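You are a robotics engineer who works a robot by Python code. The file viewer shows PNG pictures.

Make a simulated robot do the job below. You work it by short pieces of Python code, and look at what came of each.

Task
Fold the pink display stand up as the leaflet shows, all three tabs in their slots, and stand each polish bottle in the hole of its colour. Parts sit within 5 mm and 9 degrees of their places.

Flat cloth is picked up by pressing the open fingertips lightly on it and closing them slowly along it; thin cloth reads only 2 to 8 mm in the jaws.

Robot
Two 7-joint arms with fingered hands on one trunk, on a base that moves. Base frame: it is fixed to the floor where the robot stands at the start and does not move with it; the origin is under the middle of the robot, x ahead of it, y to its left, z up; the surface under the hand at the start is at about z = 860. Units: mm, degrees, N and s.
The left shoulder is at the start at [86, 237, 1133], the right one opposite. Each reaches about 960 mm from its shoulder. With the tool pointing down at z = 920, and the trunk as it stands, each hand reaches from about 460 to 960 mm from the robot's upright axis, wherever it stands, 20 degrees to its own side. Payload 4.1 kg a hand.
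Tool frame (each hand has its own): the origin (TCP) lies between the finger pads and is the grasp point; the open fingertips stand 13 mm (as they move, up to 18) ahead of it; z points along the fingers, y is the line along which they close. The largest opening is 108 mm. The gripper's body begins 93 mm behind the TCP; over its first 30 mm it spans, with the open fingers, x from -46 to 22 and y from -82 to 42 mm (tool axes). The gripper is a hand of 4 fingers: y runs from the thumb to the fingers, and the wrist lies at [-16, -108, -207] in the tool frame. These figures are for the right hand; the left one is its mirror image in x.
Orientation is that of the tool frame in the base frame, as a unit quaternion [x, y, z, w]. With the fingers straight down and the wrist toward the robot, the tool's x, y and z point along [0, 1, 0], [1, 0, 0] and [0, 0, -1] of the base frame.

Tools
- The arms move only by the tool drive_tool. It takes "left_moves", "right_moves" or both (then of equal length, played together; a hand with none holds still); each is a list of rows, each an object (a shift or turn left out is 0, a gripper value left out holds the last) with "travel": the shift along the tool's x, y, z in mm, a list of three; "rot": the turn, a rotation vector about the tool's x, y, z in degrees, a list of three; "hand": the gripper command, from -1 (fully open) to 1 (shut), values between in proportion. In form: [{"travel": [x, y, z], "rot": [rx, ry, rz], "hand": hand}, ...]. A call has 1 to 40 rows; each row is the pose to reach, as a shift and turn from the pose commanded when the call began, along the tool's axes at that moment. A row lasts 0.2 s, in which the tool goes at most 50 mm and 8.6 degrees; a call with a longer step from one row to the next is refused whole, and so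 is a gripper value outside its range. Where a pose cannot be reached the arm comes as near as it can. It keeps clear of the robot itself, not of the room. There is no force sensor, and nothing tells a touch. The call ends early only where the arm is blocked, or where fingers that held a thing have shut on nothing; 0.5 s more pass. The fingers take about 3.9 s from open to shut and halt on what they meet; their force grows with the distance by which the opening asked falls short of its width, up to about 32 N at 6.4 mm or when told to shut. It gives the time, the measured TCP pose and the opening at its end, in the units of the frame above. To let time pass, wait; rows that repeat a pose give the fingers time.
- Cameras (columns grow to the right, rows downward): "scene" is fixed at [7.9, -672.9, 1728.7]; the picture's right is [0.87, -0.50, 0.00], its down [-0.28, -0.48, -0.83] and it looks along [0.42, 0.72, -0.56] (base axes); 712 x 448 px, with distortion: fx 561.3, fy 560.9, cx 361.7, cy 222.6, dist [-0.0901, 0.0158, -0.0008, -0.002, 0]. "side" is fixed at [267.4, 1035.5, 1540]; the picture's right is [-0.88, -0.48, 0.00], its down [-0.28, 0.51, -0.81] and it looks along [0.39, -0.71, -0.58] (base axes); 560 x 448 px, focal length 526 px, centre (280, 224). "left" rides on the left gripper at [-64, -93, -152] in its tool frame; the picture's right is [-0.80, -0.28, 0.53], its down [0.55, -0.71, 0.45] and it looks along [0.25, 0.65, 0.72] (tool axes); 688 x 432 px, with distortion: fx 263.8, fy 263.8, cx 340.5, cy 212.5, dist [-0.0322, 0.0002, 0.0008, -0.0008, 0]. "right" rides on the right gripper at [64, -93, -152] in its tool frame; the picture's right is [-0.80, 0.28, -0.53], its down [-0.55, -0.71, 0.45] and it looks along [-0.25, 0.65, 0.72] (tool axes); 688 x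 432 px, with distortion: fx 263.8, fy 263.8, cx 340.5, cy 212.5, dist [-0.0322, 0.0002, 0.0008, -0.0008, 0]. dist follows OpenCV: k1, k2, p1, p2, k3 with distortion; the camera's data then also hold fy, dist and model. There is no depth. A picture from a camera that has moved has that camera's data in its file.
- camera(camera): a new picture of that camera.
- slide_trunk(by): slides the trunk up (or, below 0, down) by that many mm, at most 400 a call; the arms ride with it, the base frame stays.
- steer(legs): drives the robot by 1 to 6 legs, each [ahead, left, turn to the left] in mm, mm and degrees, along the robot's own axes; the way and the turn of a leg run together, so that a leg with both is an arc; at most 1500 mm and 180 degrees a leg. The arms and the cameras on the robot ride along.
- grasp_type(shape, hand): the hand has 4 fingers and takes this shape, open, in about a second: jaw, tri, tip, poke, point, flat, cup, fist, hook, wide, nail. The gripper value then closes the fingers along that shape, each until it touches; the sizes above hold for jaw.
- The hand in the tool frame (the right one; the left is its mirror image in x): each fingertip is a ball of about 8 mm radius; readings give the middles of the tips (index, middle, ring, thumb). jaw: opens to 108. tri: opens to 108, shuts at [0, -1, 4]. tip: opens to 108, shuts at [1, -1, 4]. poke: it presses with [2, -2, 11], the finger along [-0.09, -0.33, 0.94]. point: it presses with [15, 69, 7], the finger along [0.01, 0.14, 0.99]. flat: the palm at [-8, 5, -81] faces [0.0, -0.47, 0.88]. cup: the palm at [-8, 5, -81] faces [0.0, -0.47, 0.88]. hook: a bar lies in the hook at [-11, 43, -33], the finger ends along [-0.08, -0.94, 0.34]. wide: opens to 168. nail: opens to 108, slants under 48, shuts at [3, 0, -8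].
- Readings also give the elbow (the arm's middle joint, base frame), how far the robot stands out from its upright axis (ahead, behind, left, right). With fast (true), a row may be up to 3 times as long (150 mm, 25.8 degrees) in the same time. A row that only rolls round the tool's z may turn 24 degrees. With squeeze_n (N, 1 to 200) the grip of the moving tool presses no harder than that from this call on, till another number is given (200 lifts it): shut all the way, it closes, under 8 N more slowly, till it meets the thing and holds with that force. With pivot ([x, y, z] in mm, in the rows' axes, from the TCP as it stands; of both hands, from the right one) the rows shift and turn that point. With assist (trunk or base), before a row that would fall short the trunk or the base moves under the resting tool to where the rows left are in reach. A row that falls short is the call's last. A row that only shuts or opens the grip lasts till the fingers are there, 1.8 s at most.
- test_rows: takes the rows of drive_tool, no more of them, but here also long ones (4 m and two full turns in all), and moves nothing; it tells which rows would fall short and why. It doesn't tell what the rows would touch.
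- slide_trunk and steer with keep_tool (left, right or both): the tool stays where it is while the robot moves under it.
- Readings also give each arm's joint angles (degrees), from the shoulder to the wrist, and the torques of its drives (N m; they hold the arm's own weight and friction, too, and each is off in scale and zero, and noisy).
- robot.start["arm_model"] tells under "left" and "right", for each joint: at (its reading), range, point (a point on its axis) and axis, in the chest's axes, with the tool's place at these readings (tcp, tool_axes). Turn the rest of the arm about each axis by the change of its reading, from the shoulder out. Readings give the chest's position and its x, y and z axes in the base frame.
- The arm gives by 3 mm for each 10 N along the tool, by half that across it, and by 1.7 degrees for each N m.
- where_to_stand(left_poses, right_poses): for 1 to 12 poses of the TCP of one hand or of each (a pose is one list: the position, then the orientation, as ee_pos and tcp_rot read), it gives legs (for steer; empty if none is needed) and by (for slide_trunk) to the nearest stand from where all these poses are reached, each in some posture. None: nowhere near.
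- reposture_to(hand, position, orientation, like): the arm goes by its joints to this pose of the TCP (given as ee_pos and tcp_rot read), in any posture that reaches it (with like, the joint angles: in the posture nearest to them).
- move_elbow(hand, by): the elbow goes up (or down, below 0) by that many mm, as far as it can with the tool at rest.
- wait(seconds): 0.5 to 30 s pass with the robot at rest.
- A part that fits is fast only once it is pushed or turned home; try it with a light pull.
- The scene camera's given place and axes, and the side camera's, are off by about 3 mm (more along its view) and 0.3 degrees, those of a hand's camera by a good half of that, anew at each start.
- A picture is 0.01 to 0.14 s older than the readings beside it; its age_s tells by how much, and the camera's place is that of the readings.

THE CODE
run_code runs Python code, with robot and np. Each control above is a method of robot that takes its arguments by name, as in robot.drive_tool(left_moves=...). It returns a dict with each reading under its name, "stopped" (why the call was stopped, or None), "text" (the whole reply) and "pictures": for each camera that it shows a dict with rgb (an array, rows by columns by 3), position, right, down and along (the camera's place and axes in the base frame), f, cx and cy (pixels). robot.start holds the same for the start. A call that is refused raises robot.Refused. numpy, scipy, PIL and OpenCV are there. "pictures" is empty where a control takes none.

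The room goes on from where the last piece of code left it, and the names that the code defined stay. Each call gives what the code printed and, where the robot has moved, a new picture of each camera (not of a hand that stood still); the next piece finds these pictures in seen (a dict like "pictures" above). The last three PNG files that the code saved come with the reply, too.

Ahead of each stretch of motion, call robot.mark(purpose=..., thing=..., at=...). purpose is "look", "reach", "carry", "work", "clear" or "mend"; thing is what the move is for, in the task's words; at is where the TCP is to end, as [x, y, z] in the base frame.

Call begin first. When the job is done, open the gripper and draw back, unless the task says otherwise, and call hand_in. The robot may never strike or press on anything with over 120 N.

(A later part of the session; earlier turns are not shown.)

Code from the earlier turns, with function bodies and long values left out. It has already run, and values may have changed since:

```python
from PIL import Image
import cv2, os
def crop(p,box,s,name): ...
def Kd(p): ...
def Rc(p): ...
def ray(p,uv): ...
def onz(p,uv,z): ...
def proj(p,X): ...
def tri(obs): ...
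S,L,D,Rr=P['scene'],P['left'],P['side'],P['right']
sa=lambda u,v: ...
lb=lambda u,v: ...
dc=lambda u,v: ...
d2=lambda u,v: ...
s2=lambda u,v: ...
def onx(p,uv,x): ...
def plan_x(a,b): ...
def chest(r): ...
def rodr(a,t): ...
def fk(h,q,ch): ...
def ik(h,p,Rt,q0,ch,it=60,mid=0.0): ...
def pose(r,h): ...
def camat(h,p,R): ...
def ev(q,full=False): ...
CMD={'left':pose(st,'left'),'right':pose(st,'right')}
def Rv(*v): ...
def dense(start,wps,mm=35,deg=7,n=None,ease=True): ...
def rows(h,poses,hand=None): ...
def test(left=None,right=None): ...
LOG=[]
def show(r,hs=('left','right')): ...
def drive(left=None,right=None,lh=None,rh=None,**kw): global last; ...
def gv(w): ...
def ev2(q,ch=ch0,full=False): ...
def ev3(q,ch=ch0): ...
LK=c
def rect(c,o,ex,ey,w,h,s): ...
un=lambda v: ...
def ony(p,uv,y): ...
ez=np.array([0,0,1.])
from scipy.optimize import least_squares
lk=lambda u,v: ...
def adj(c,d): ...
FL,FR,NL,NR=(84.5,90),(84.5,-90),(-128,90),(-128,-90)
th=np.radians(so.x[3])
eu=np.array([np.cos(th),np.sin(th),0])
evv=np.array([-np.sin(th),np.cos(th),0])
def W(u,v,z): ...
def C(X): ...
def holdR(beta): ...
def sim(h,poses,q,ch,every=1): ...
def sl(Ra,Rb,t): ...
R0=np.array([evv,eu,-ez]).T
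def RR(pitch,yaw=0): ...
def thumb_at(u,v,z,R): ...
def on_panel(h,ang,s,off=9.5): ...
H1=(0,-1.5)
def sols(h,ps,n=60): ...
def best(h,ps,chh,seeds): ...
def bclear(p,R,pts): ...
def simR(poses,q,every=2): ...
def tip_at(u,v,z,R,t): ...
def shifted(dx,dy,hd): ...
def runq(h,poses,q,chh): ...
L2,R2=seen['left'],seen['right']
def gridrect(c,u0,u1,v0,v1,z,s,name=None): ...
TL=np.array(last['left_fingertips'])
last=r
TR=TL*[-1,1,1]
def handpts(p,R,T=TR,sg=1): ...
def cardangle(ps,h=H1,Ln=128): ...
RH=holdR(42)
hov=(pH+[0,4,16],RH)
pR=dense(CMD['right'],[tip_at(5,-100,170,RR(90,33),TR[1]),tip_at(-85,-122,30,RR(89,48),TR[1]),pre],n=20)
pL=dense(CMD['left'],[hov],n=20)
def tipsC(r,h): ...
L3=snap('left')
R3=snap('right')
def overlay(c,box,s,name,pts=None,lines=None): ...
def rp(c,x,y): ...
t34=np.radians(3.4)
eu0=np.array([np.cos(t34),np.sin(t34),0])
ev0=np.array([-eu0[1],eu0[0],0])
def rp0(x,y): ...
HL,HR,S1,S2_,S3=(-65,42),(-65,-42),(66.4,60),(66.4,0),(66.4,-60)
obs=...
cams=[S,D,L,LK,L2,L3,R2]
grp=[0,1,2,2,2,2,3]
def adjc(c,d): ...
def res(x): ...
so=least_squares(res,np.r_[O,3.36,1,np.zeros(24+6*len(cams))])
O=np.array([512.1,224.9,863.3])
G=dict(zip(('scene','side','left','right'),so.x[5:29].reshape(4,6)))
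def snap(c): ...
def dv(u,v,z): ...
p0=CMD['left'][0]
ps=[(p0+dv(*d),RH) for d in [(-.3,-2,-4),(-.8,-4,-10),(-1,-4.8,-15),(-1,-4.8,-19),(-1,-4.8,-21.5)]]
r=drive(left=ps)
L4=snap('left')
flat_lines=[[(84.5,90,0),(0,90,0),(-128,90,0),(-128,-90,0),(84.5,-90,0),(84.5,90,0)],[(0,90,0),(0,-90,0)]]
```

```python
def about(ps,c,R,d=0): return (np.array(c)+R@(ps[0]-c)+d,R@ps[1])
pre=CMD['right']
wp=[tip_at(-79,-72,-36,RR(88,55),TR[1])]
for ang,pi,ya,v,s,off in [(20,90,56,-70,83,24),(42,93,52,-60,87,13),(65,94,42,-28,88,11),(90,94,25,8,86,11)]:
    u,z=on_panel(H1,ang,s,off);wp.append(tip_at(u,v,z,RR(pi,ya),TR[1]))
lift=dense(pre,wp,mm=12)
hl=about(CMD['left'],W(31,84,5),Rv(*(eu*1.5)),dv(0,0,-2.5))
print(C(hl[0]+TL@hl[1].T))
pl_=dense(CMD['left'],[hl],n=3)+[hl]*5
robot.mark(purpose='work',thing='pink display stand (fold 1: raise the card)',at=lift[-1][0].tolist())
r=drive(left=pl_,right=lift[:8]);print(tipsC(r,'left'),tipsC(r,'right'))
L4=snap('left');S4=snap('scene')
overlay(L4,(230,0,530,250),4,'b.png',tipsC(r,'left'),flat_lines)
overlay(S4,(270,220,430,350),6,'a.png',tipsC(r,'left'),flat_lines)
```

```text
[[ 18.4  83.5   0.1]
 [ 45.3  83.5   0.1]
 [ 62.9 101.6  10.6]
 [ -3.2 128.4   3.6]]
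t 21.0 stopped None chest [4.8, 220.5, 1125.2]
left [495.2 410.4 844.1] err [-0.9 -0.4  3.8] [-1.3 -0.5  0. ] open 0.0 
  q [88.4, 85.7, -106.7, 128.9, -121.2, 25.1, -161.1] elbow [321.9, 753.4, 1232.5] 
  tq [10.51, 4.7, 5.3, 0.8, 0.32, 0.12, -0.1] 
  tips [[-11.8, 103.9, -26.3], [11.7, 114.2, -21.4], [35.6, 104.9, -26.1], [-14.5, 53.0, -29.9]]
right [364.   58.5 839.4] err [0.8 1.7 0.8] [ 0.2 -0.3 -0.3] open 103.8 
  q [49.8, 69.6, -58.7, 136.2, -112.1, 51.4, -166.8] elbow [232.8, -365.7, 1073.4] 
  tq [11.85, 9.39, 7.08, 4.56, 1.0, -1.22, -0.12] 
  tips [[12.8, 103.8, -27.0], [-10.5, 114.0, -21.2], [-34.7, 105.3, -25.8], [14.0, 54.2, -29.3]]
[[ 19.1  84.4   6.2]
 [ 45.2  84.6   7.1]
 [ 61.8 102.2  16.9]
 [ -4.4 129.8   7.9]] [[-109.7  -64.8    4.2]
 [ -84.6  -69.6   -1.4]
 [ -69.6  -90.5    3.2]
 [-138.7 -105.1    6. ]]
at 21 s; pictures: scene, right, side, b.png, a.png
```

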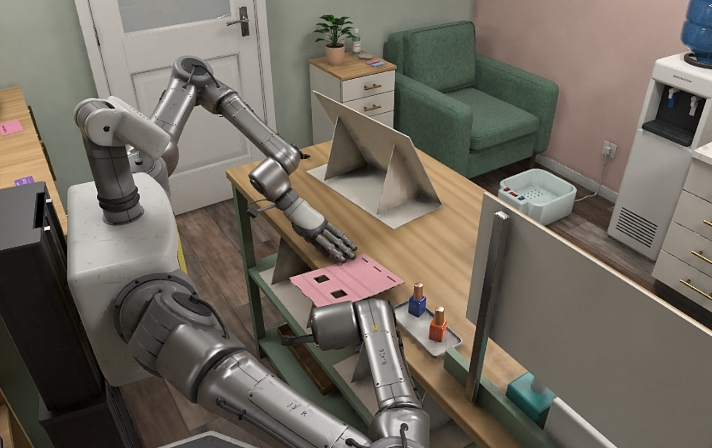

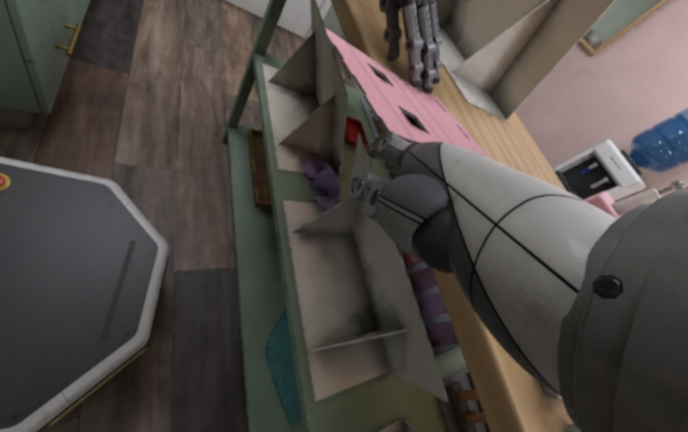

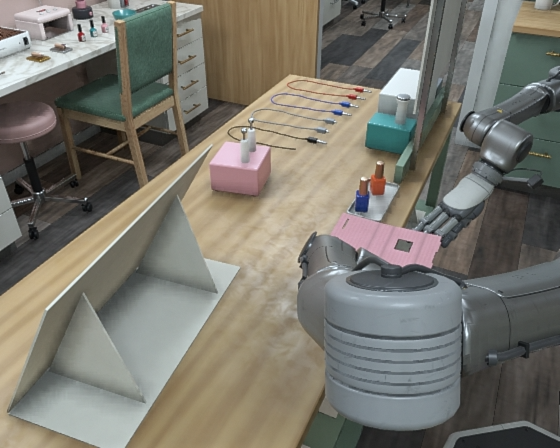

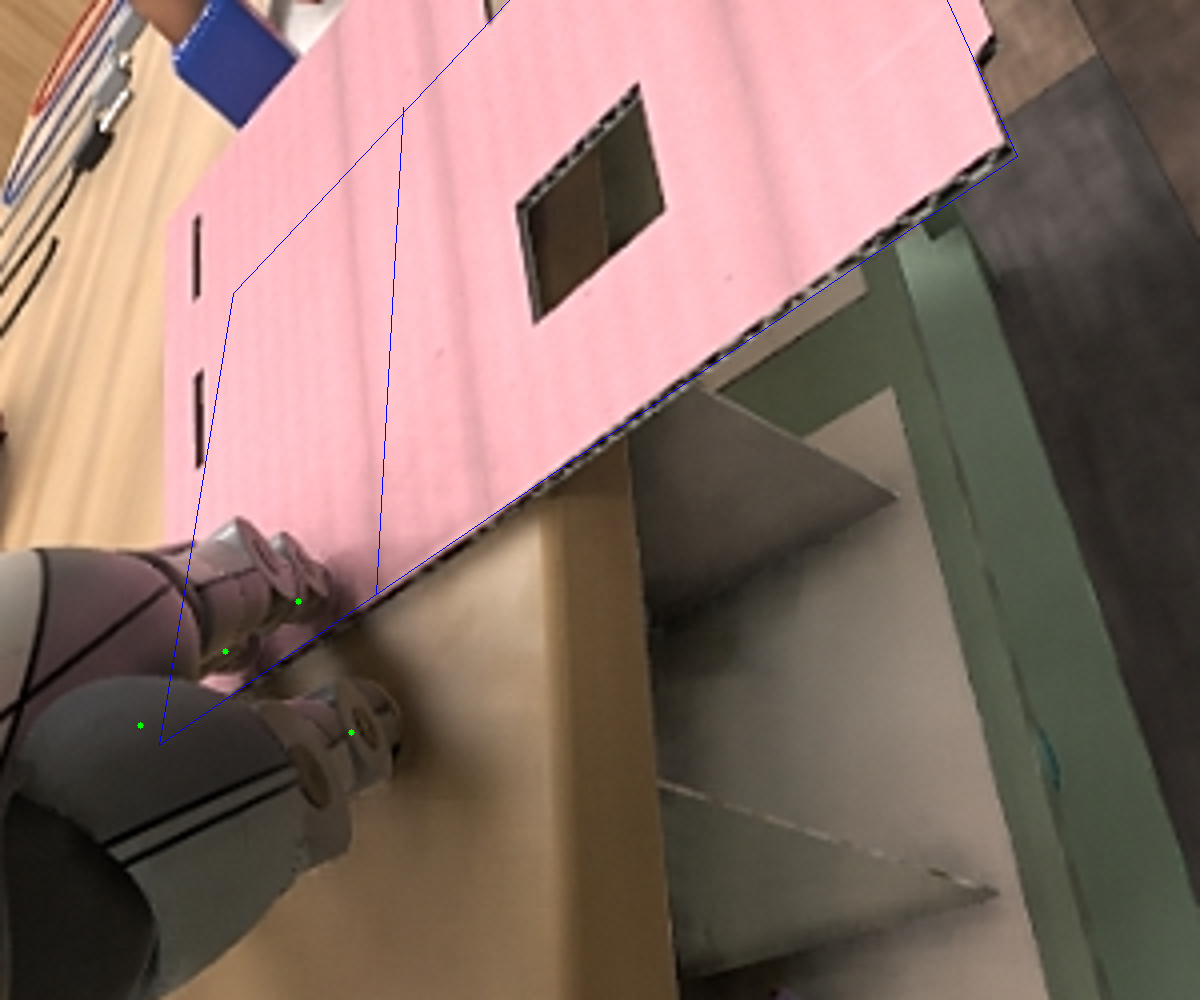

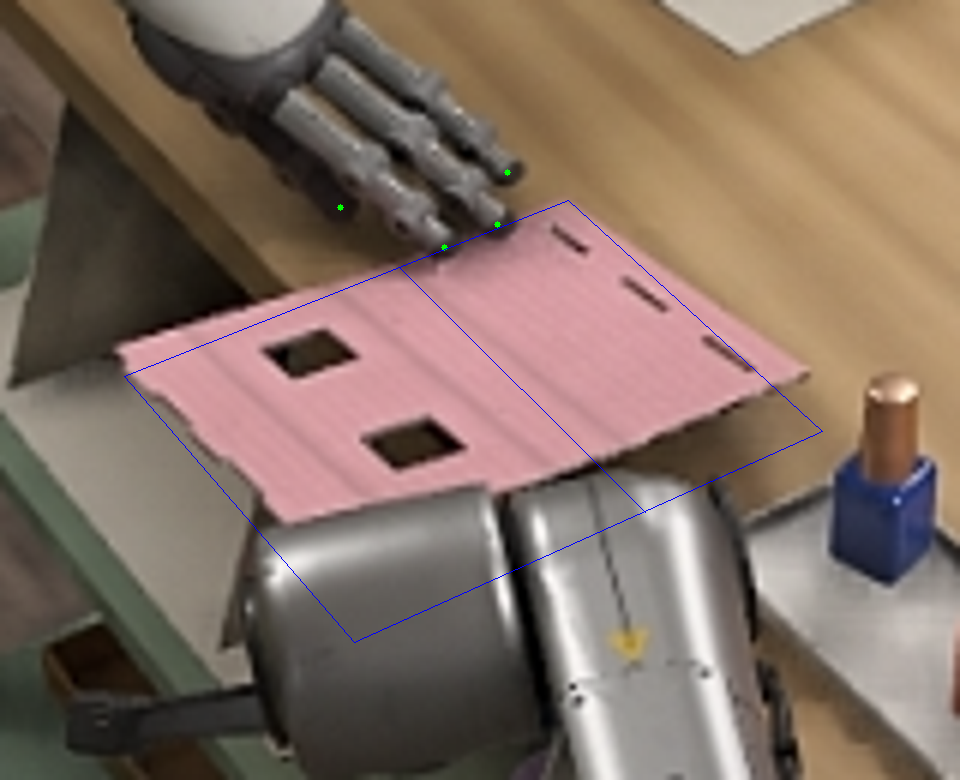

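```python
LEN=[32,66.3,29.7]
def cardpt(x,s,v,n=1.5):
    # x: u,v,z shift, rotvec(3), th1..3 ; s<=0 on base (u=-s); n: offset along inner normal from mid-plane
    p=np.array([0.,0]);a=0;rem=s
    if s>0:
        for i in range(3):
            a+=np.radians(x[6+i]);l=rem if i==2 else min(rem,LEN[i]);p=p+l*np.array([-np.cos(a),np.sin(a)]);rem-=l
            if rem<=1e-9:break
    else:p[0]=-s
    p=p+n*np.array([np.sin(a),np.cos(a)])
    return np.array(x[:3])+Rv(*x[3:6])@np.array([p[0],v,p[1]-1.5])
def cardlines(x,n=1.5):
    ss=[-84.5,0,.01,32,32.01,98.3,98.31,128]
    ls=[[cardpt(x,s,v,n) for s in ss] for v in(90,-90)]+[[cardpt(x,s,v,n) for v in(90,45,0,-45,-90)] for s in(-84.5,0,32,98.3,128)]
    for c in(42,-42):ls.append([cardpt(x,65+a*15.7,c+b*15.7,n) for a,b in[(1,1),(1,-1),(-1,-1),(-1,1),(1,1)]])
    return ls
def fitcard(ob,x0,sig):
    x0=np.array(x0,float)
    f=lambda x:np.r_[np.concatenate([(proj(c,W(*cardpt(x,*k)))[0]-px)/.5 for c,k,px in ob]),(x-x0)/sig]
    s=least_squares(f,x0);print(np.round(s.x,1).tolist(),'res',np.round(s.fun[:-9]*.5,1).tolist());return s.x
def cp(box,s): return lambda u,v:(box[0]+(u+.5)/s-.5,box[1]+(v+.5)/s-.5)
a_=cp((270,220),6);b_=cp((230,0),4)
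ob=[(S4,(128,90),a_(113,348)),(S4,(-84.5,-90),a_(809,369)),(S4,(-84.5,90),a_(568,201)),(S4,(65,42),a_(310,353)),(S4,(65,-42),a_(414,443)),
(L4,(128,90),b_(1005,140)),(L4,(-84.5,-90),b_(167,218)),(L4,(49.3,57.7),b_(534,324)),(L4,(80.7,57.7),b_(666,209)),(L4,(80.7,26.3),b_(639,82)),(L4,(49.3,26.3),b_(515,206)),(L4,(-66.4,0),b_(199,418)),(L4,(-66.4,-60),b_(197,257))]
x=fitcard(ob,np.zeros(9),np.array([10,10,30,20,5,5,3,3,3]))
overlay(L4,(230,0,530,250),4,'b.png',None,cardlines(x))
def force(h,r0,r1,pt):
    _,_,pts,axs=fk(h,r1[h+'_joint angles'],chest(r1));J=np.cross(axs,(pt-pts)/1000)
    d=np.array(r1[h+'_joint torques'])-r0[h+'_joint torques'];return -np.linalg.lstsq(J,d,rcond=None)[0]
print(force('left',LOG[-3][1],LOG[-2][1],W(31,84,0)),force('left',LOG[-3][1],LOG[-1][1],W(31,84,0)))
```

```text
[-3.7, 2.9, 15.1, -9.7, -0.0, -2.0, 3.0, 1.5, 0.2] res [0.2, 0.0, 0.1, 1.1, 0.1, 0.2, -0.1, 0.5, -0.5, 0.7, 0.1, -0.1, -0.5, 0.6, -0.4, 1.1, 0.2, 0.3, 0.0, -0.8, -0.1, -0.5, -0.4, 0.2, 0.0, -0.5]
[ 0.4 -1.9  2.4] [ 0.7 -1.   5.8]
at 21 s; pictures: b.png
```

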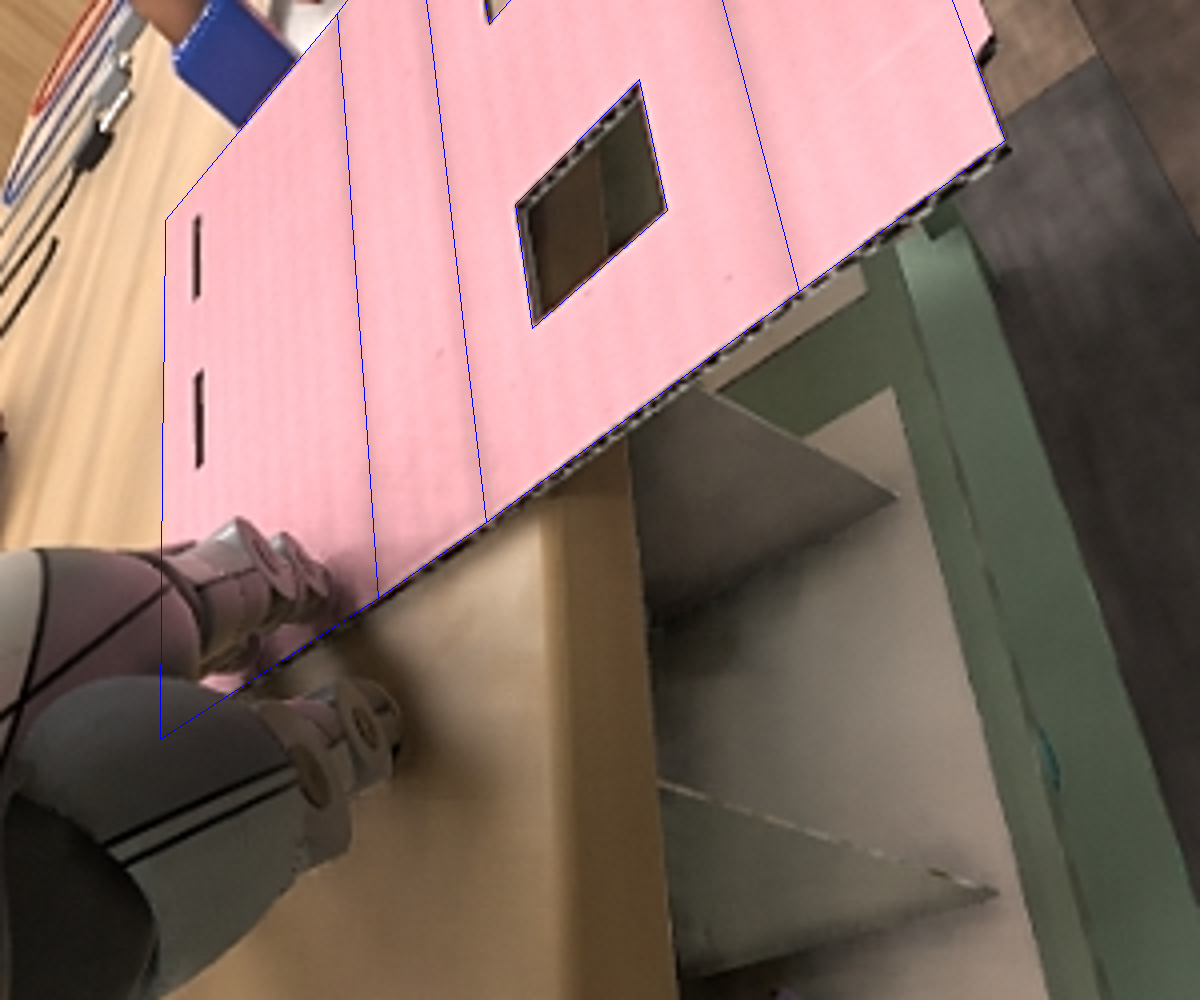

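```python
def hold(u,v,z,beta=43): 
    R=holdR(beta);return (W(u,v,z)-R@TL[0],R)
robot.mark(purpose='mend',thing='pink display stand (hold its base further in)',at=hold(41,42,-5,46)[0].tolist())
low=tip_at(-82,-84,-38,RR(88,54),TR[1])
pr_=dense(CMD['right'],[low],n=4)
pl_=dense(CMD['left'],[hold(19,83,14),hold(31,60,20),hold(41,42,14,43),hold(41,42,-5,46)],mm=10)
pl_=[CMD['left']]*3+pl_;pr_=pr_+[low]*(len(pl_)-4)
t=test(left=pl_,right=pr_)
if 'every row' in t['text']:
    r=drive(left=pl_,right=pr_);print(tipsC(r,'left'),tipsC(r,'right'))
    r_hover=LOG[-4][1];print(force('left',r_hover,r,W(50,42,0)))
    L4=snap('left');S4=snap('scene')
    gridrect(L4,-140,100,-110,110,0,4,'a.png')
    overlay(S4,(270,220,430,350),6,'b.png',tipsC(r,'left'),flat_lines)
```

```text
every row is in reach
left fingertips at the last pose, as now bent (base frame): [[551.0, 271.0, 858.0], [578.0, 272.0, 858.0], [593.0, 290.0, 869.0], [526.0, 315.0, 863.0]]
right fingertips at the last pose, as now bent (base frame): [[410.0, 140.0, 830.0], [436.0, 136.0, 825.0], [451.0, 115.0, 830.0], [383.0, 98.0, 832.0]]
t 24.1 stopped None chest [4.7, 219.2, 1125.6]
left [519.7 371.  844.6] err [-1.4 -0.6  4.9] [-1.7 -0.7  0.1] open 0.0 
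  q [88.9, 77.4, -102.8, 125.5, -121.6, 31.2, -156.2] elbow [363.9, 721.7, 1229.7] 
  tq [11.01, 3.41, 4.58, 0.7, 0.23, 0.26, -0.06] 
  tips [[-12.7, 104.8, -28.4], [12.3, 115.6, -22.7], [35.6, 104.9, -26.1], [-15.6, 56.8, -34.4]]
right [365.2  46.9 799.3] err [ 0.1  0.8 -0.7] [ 0.2 -0.2  0.1] open 103.8 
  q [43.9, 70.4, -60.4, 133.7, -116.8, 45.5, -169.2] elbow [210.6, -371.9, 1056.7] 
  tq [11.75, 10.86, 6.88, 5.14, 0.97, -1.12, -0.11] 
  tips [[12.8, 103.8, -27.0], [-10.5, 114.0, -21.2], [-34.7, 105.3, -25.8], [14.0, 54.2, -29.3]]
[[40.4 41.4  4.8]
 [68.2 41.7  5.3]
 [83.9 60.2 14.4]
 [17.3 83.7 10.3]] [[-107.3  -78.4  -32.9]
 [ -82.3  -83.6  -38.3]
 [ -67.9 -105.   -34. ]
 [-137.4 -117.9  -32.6]]
[-1.2  1.8  8.1]
at 24 s; pictures: scene, right, left, side, a.png, b.png
```

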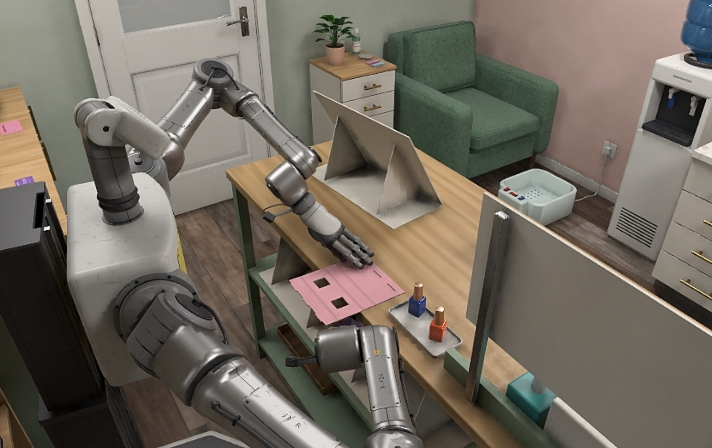

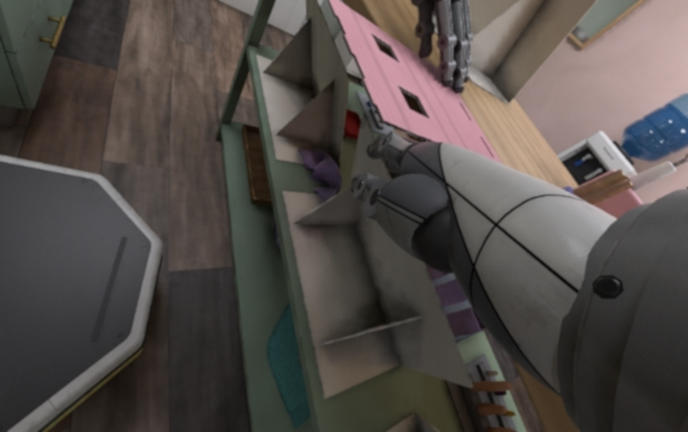

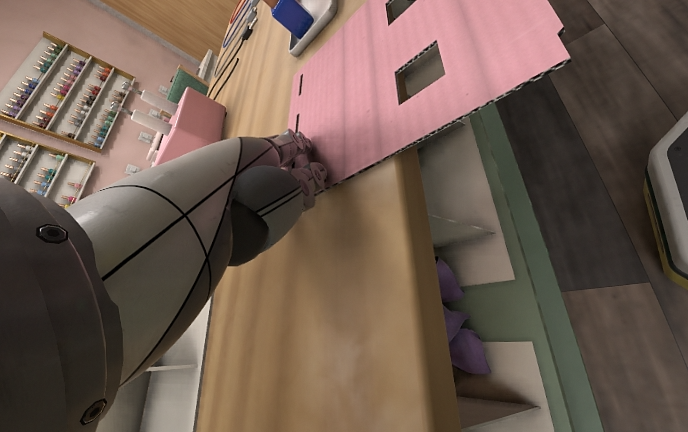

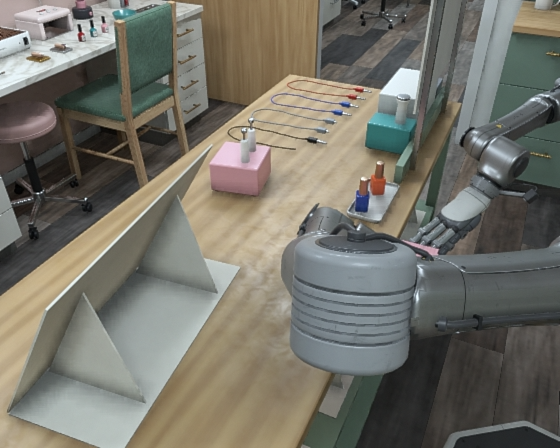

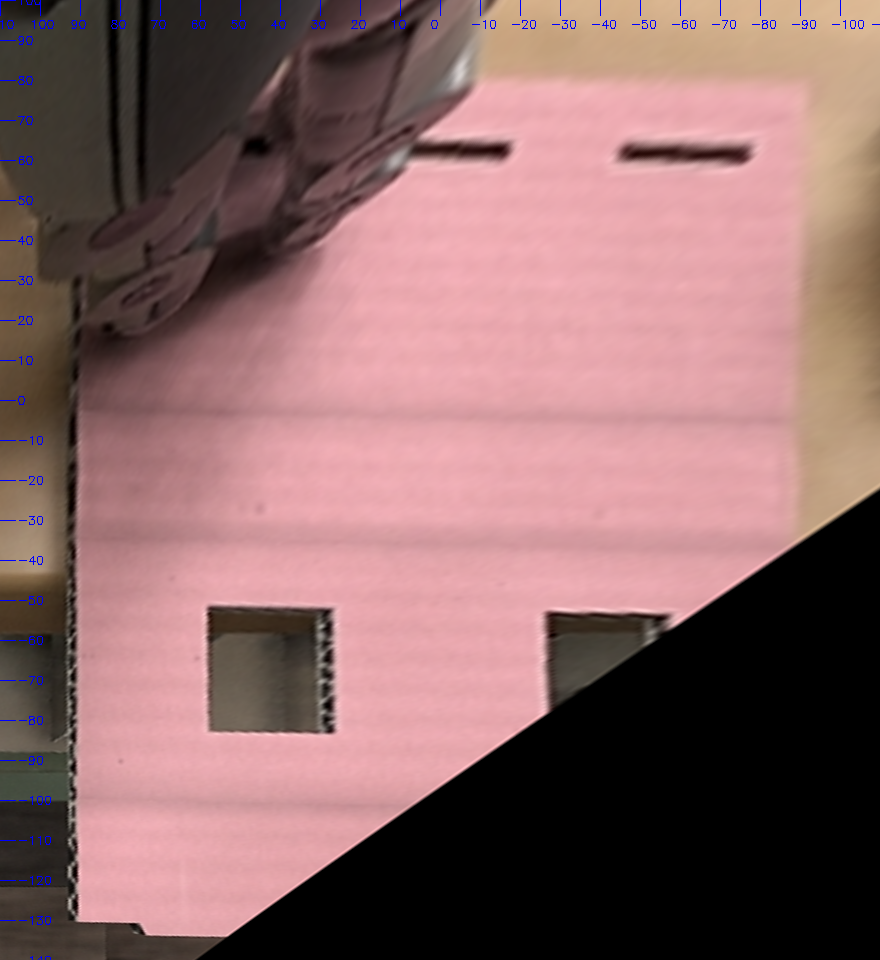

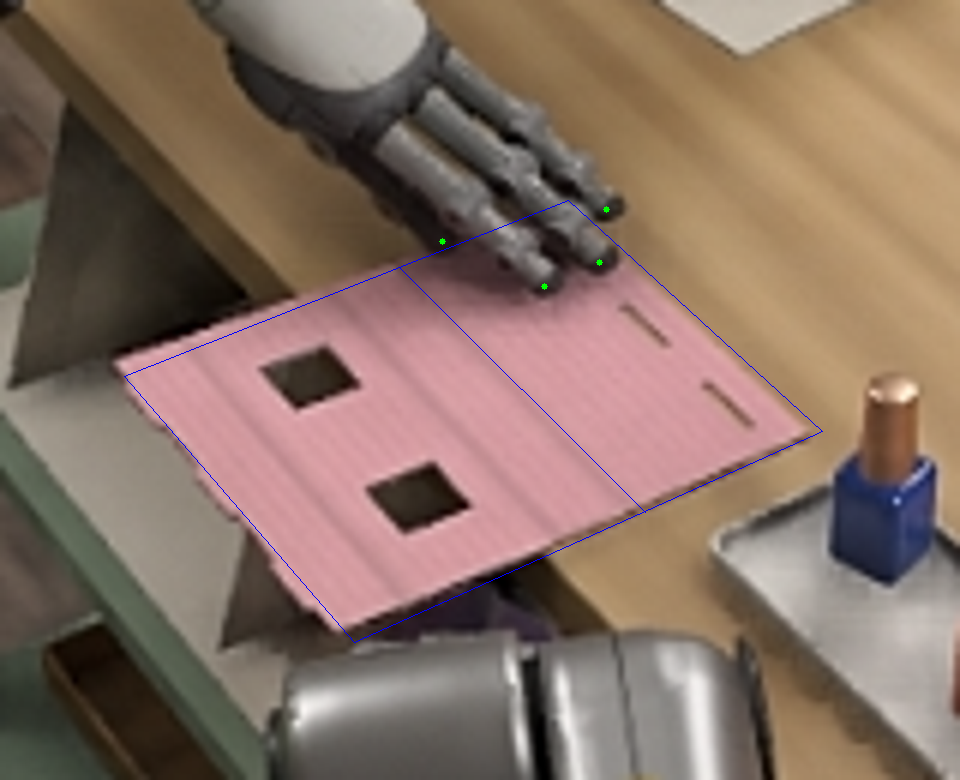

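```python
def set_frame(du,dvv,dyaw):
    global O,th,eu,evv,R0
    O=W(du,dvv,0);th+=np.radians(dyaw);eu=np.array([np.cos(th),np.sin(th),0]);evv=np.array([-np.sin(th),np.cos(th),0]);R0=np.array([evv,eu,-ez]).T
    print('frame',O,np.degrees(th))
set_frame(-3.8,0,-.9)
wp=[tip_at(-78,-72,-33,RR(88,55),TR[1])]
for ang,pi,ya,v,s,off in [(20,90,56,-70,83,24),(42,93,52,-60,87,13),(65,94,42,-20,88,11),(90,94,25,12,86,11)]:
    u,z=on_panel(H1,ang,s,off);wp.append(tip_at(u,v,z,RR(pi,ya),TR[1]))
robot.mark(purpose='work',thing='pink display stand (fold 1: raise the card)',at=wp[-1][0].tolist())
r=drive(right=dense(CMD['right'],wp[:3],mm=12));print(tipsC(r,'left'),tipsC(r,'right'))
L4=snap('left');S4=snap('scene')
overlay(L4,(230,0,530,250),4,'b.png',None,flat_lines)
overlay(S4,(270,200,430,350),6,'a.png',None,flat_lines)
```

```text
frame [508.3 224.7 863.3] 2.456307041117633
t 26.8 stopped None chest [4.6, 218.7, 1125.6]
right [361.6  72.  896.4] err [-0.4 -1.7  1.3] [-0.  -0.  -0.3] open 103.8 
  q [59.2, 65.8, -54.5, 139.0, -107.5, 64.2, -154.0] elbow [273.2, -343.1, 1097.6] 
  tq [14.18, 8.12, 7.66, 3.36, 0.37, -1.88, -0.14] 
  tips [[12.8, 103.8, -27.0], [-11.2, 116.7, -23.1], [-36.2, 102.9, -23.1], [14.0, 54.2, -29.3]]
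[[43.6 41.4  4.6]
 [71.7 41.6  5.2]
 [87.3 60.3 16.2]
 [20.5 86.4  8.2]] [[ -98.   -55.9   54.6]
 [ -71.3  -60.8   50. ]
 [ -60.2  -87.2   50.8]
 [-129.6  -93.9   59.5]]
at 27 s; pictures: scene, right, side, b.png, a.png
```

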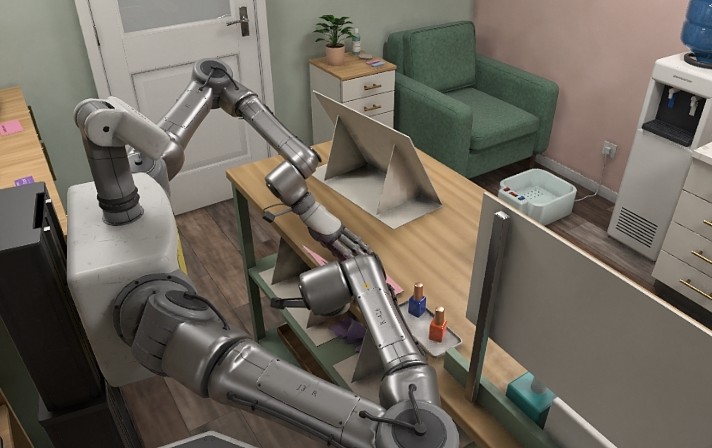

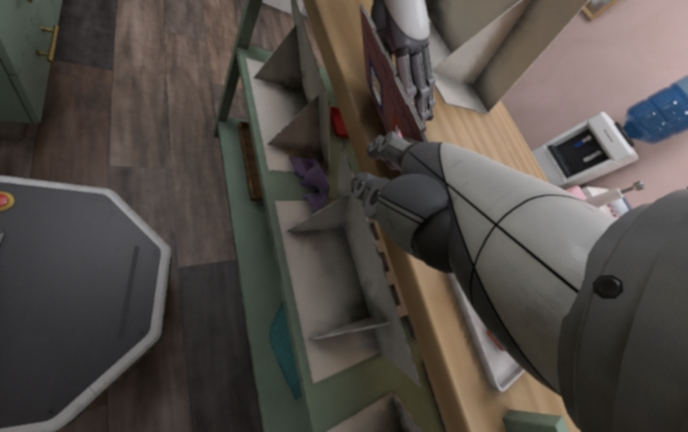

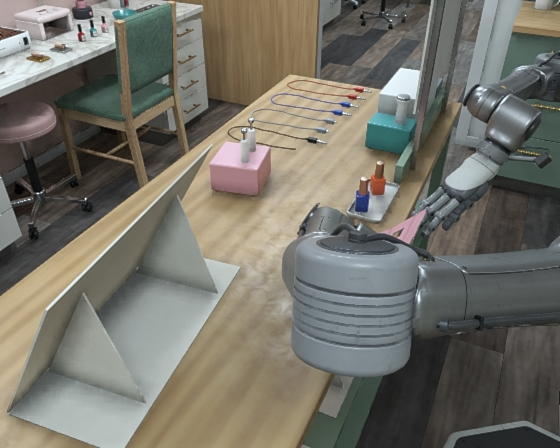

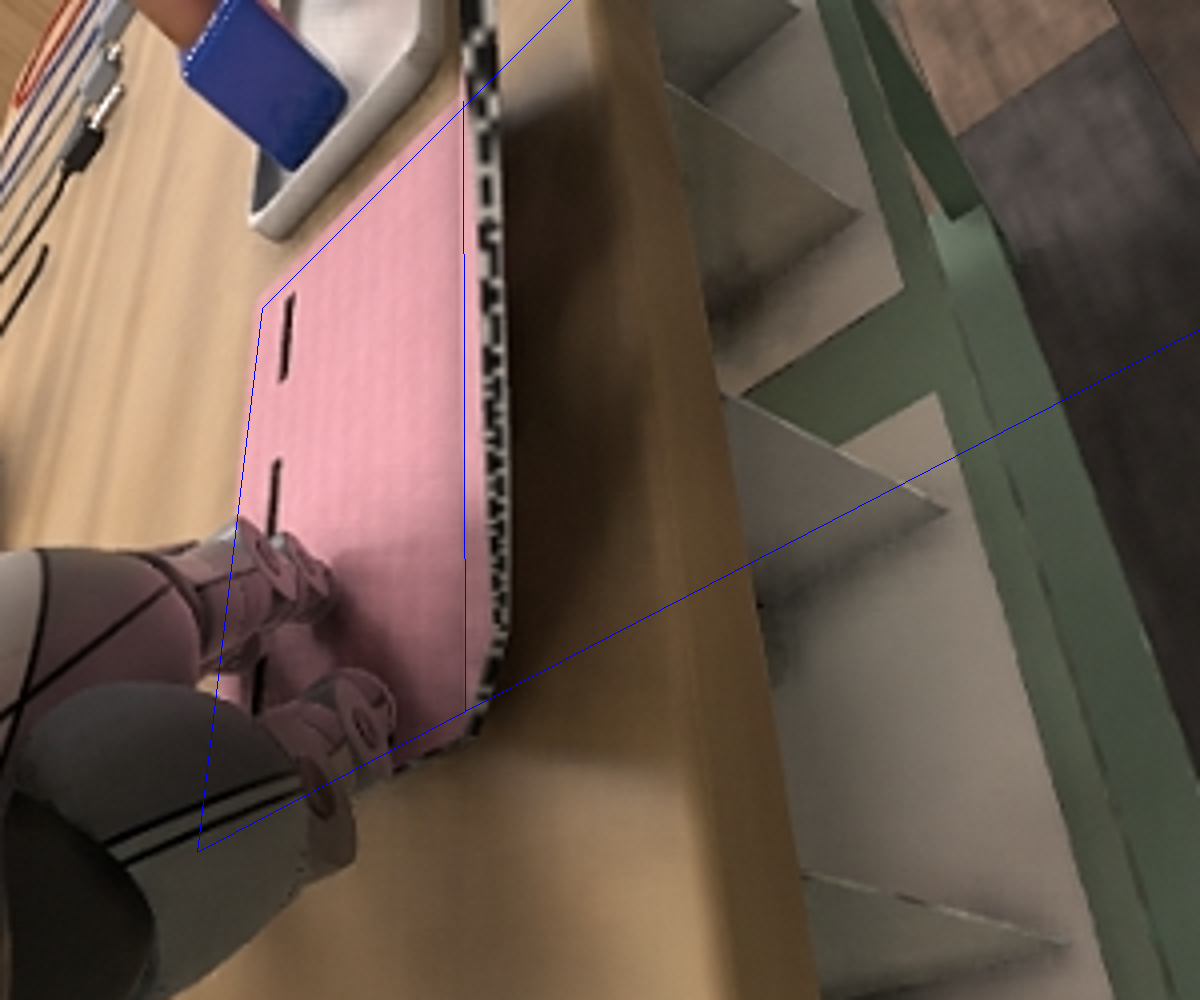

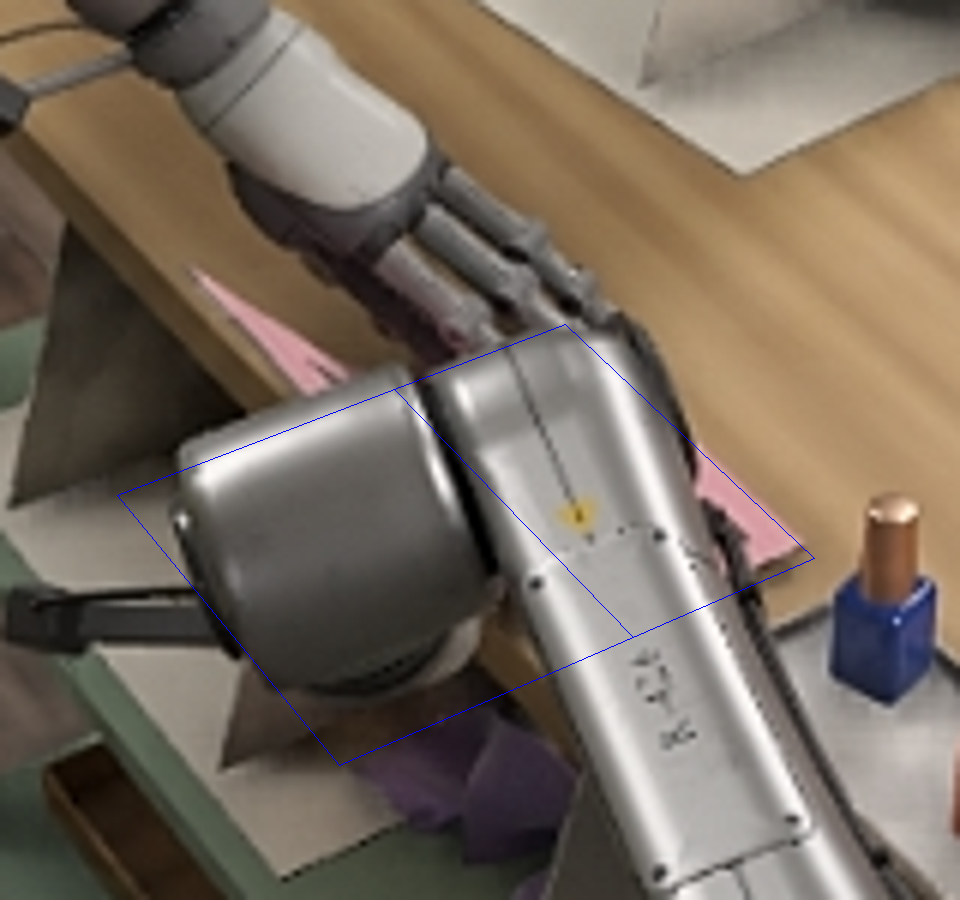

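```python
R4=snap('right');D4=snap('side')
a_=cp((270,200),6);b_=cp((230,0),4)
ob=[(S4,(128,90),a_(190,265)),(S4,(-84.5,-90),a_(806,545)),(L4,(-84.5,-90),b_(257,298)),(L4,(-66.4,-60),b_(287,336)),(L4,(0,90),b_(468,728)),(L4,(32,90),b_(490,632)),(R4,(128,90,0),(362,7))]
x=fitcard(ob,[0,0,0,0,0,0,36,12,0],np.array([10,10,.5,.3,.3,5,20,20,2]))
overlay(L4,(230,0,530,250),4,'b.png',None,cardlines(x)[:2])
overlay(R4,(320,0,480,180),6,'a.png',None,cardlines(x,-1.5))
print(force('right',LOG[-2][1],r,W(-65,-90,65)),force('left',r_hover,r,W(50,42,0)))
```

```text
[0.2, 2.3, -0.1, -1.3, -0.6, -1.2, 38.8, 11.7, -0.1] res [0.8, 0.7, 0.6, 1.3, 0.2, 0.5, 0.4, 0.2, -0.7, 0.7, 0.1, -0.8, -0.3, -1.0]
[-6.9 -8.6  1.4] [-0.8 -0.1 10.7]
at 27 s; pictures: b.png, a.png
```

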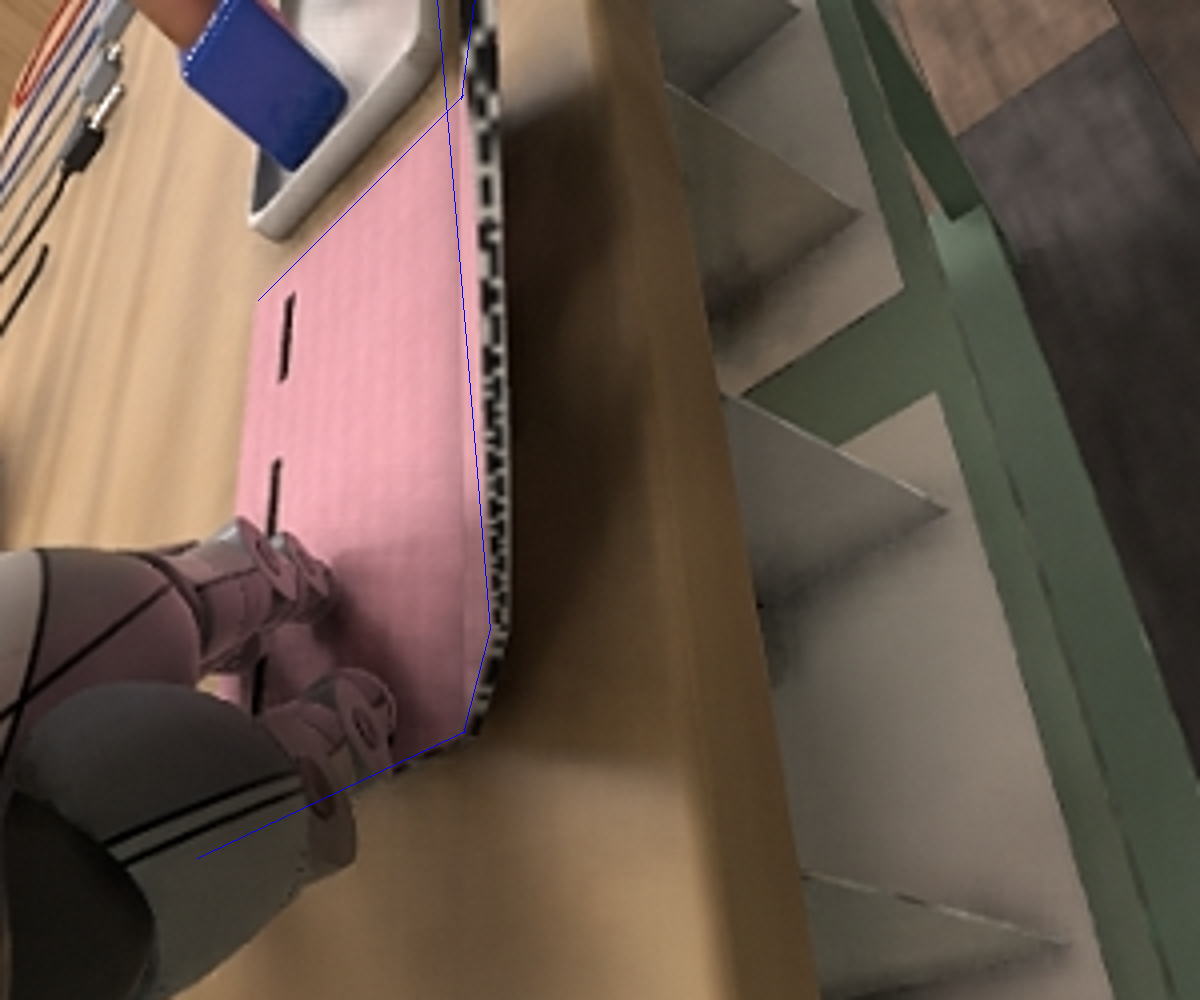

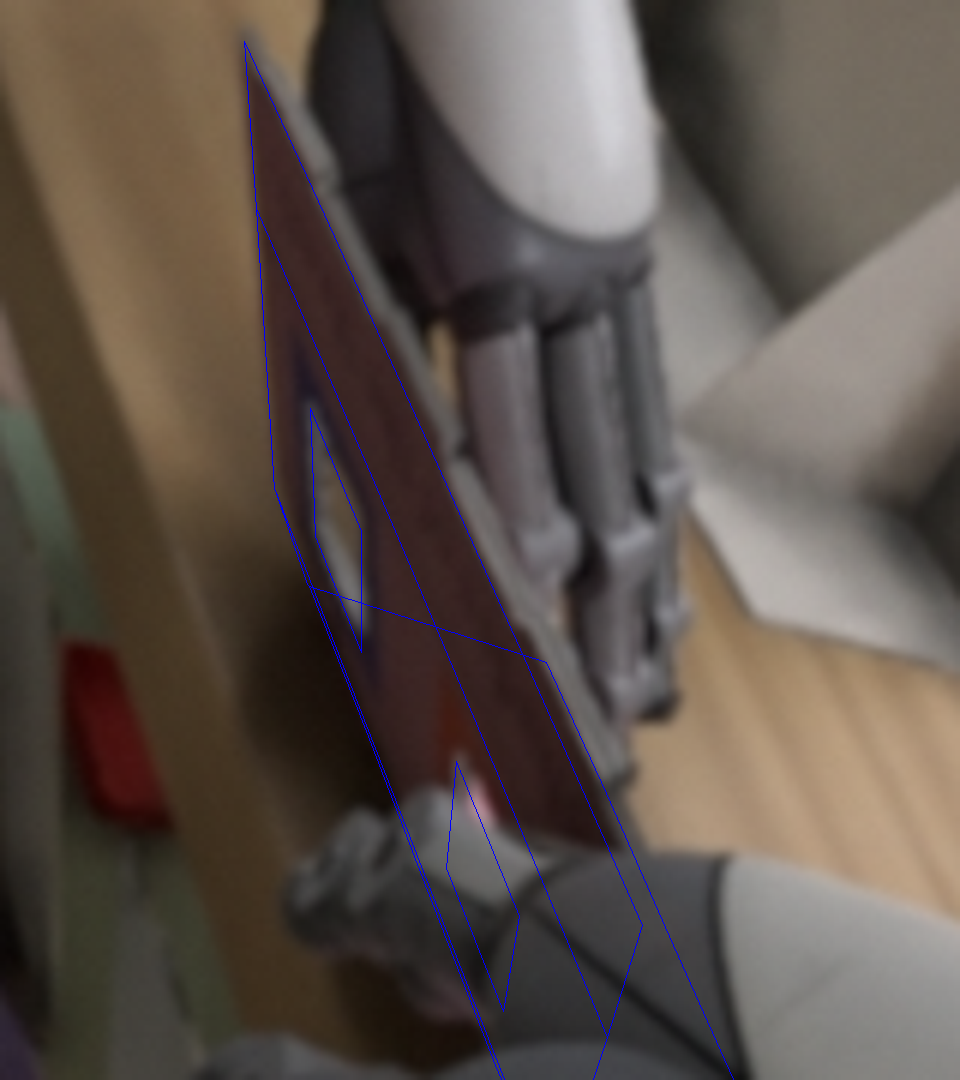

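```python
set_frame(0,2,-1)
u,z=on_panel(H1,65,88,11)
wp=[tip_at(u,-15,z,RR(94,42),TR[1]),tip_at(-6,40,84,RR(94,25),TR[1])]
ps=dense(CMD['right'],wp,mm=12);ch=chest(last)
q=simR(ps,last['right_joint angles'],4)
robot.mark(purpose='work',thing='pink display stand (fold 1: raise the card)',at=wp[-1][0].tolist())
r=drive(right=ps);print(tipsC(r,'left'),tipsC(r,'right'))
L4=snap('left');S4=snap('scene');R4=snap('right')
x=np.array([0,0,0,0,0,0,86,12,0.])
overlay(L4,(150,0,450,250),4,'b.png',None,cardlines(x)[:2])
overlay(R4,(240,0,480,240),4,'a.png',None,cardlines(x,-1.5))
```

```text
frame [508.2 226.7 863.3] 1.456307041117633
0 [362.  77. 897.] [  60.   65.  -55.  139. -108.   65. -153.] 0 0 elb [ 280. -341. 1095.] wr [ 314.  -11. 1110.] (146, 2)
4 [367. 115. 917.] [  66.   55.  -54.  139. -111.   75. -137.] 0 0 elb [ 335. -295. 1096.] wr [ 310.   35. 1130.] (106, 1)
8 [374. 158. 927.] [  72.   45.  -56.  137. -115.   85. -123.] 0 0 elb [ 384. -235. 1099.] wr [ 308.   86. 1141.] (77, 0)
12 [386. 201. 933.] [  76.   35.  -58.  133. -119.   93. -110.] 0 0 elb [ 419. -172. 1102.] wr [ 309.  139. 1147.] (30, 0)
15 [393. 224. 934.] [  78.   30.  -59.  130. -120.   96. -105.] 0 0 elb [ 430. -140. 1103.] wr [ 312.  168. 1148.] (24, 0)
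t 30.5 stopped None chest [4.1, 219.8, 1125.3]
right [393.7 224.7 935. ] err [0.7 0.4 1. ] [-0.  -0.4 -0.2] open 103.8 
  q [79.1, 30.7, -58.8, 129.8, -120.4, 96.2, -104.8] elbow [431.6, -139.1, 1108.9] 
  tq [16.94, 6.11, 7.3, 1.21, -0.55, -0.47, -0.1] 
  tips [[12.8, 103.8, -27.0], [-11.2, 110.7, -16.8], [-34.6, 102.1, -22.6], [14.0, 54.2, -29.3]]
[[45.  41.   4.5]
 [72.6 42.5  6.5]
 [88.3 60.9 16. ]
 [20.5 83.5 11.7]] [[-24.3  56.8  92. ]
 [ -8.6  37.6  81.5]
 [ -6.3  12.9  87.9]
 [-69.7  37.2  97.5]]
at 30 s; pictures: scene, right, left, side, b.png, a.png
```

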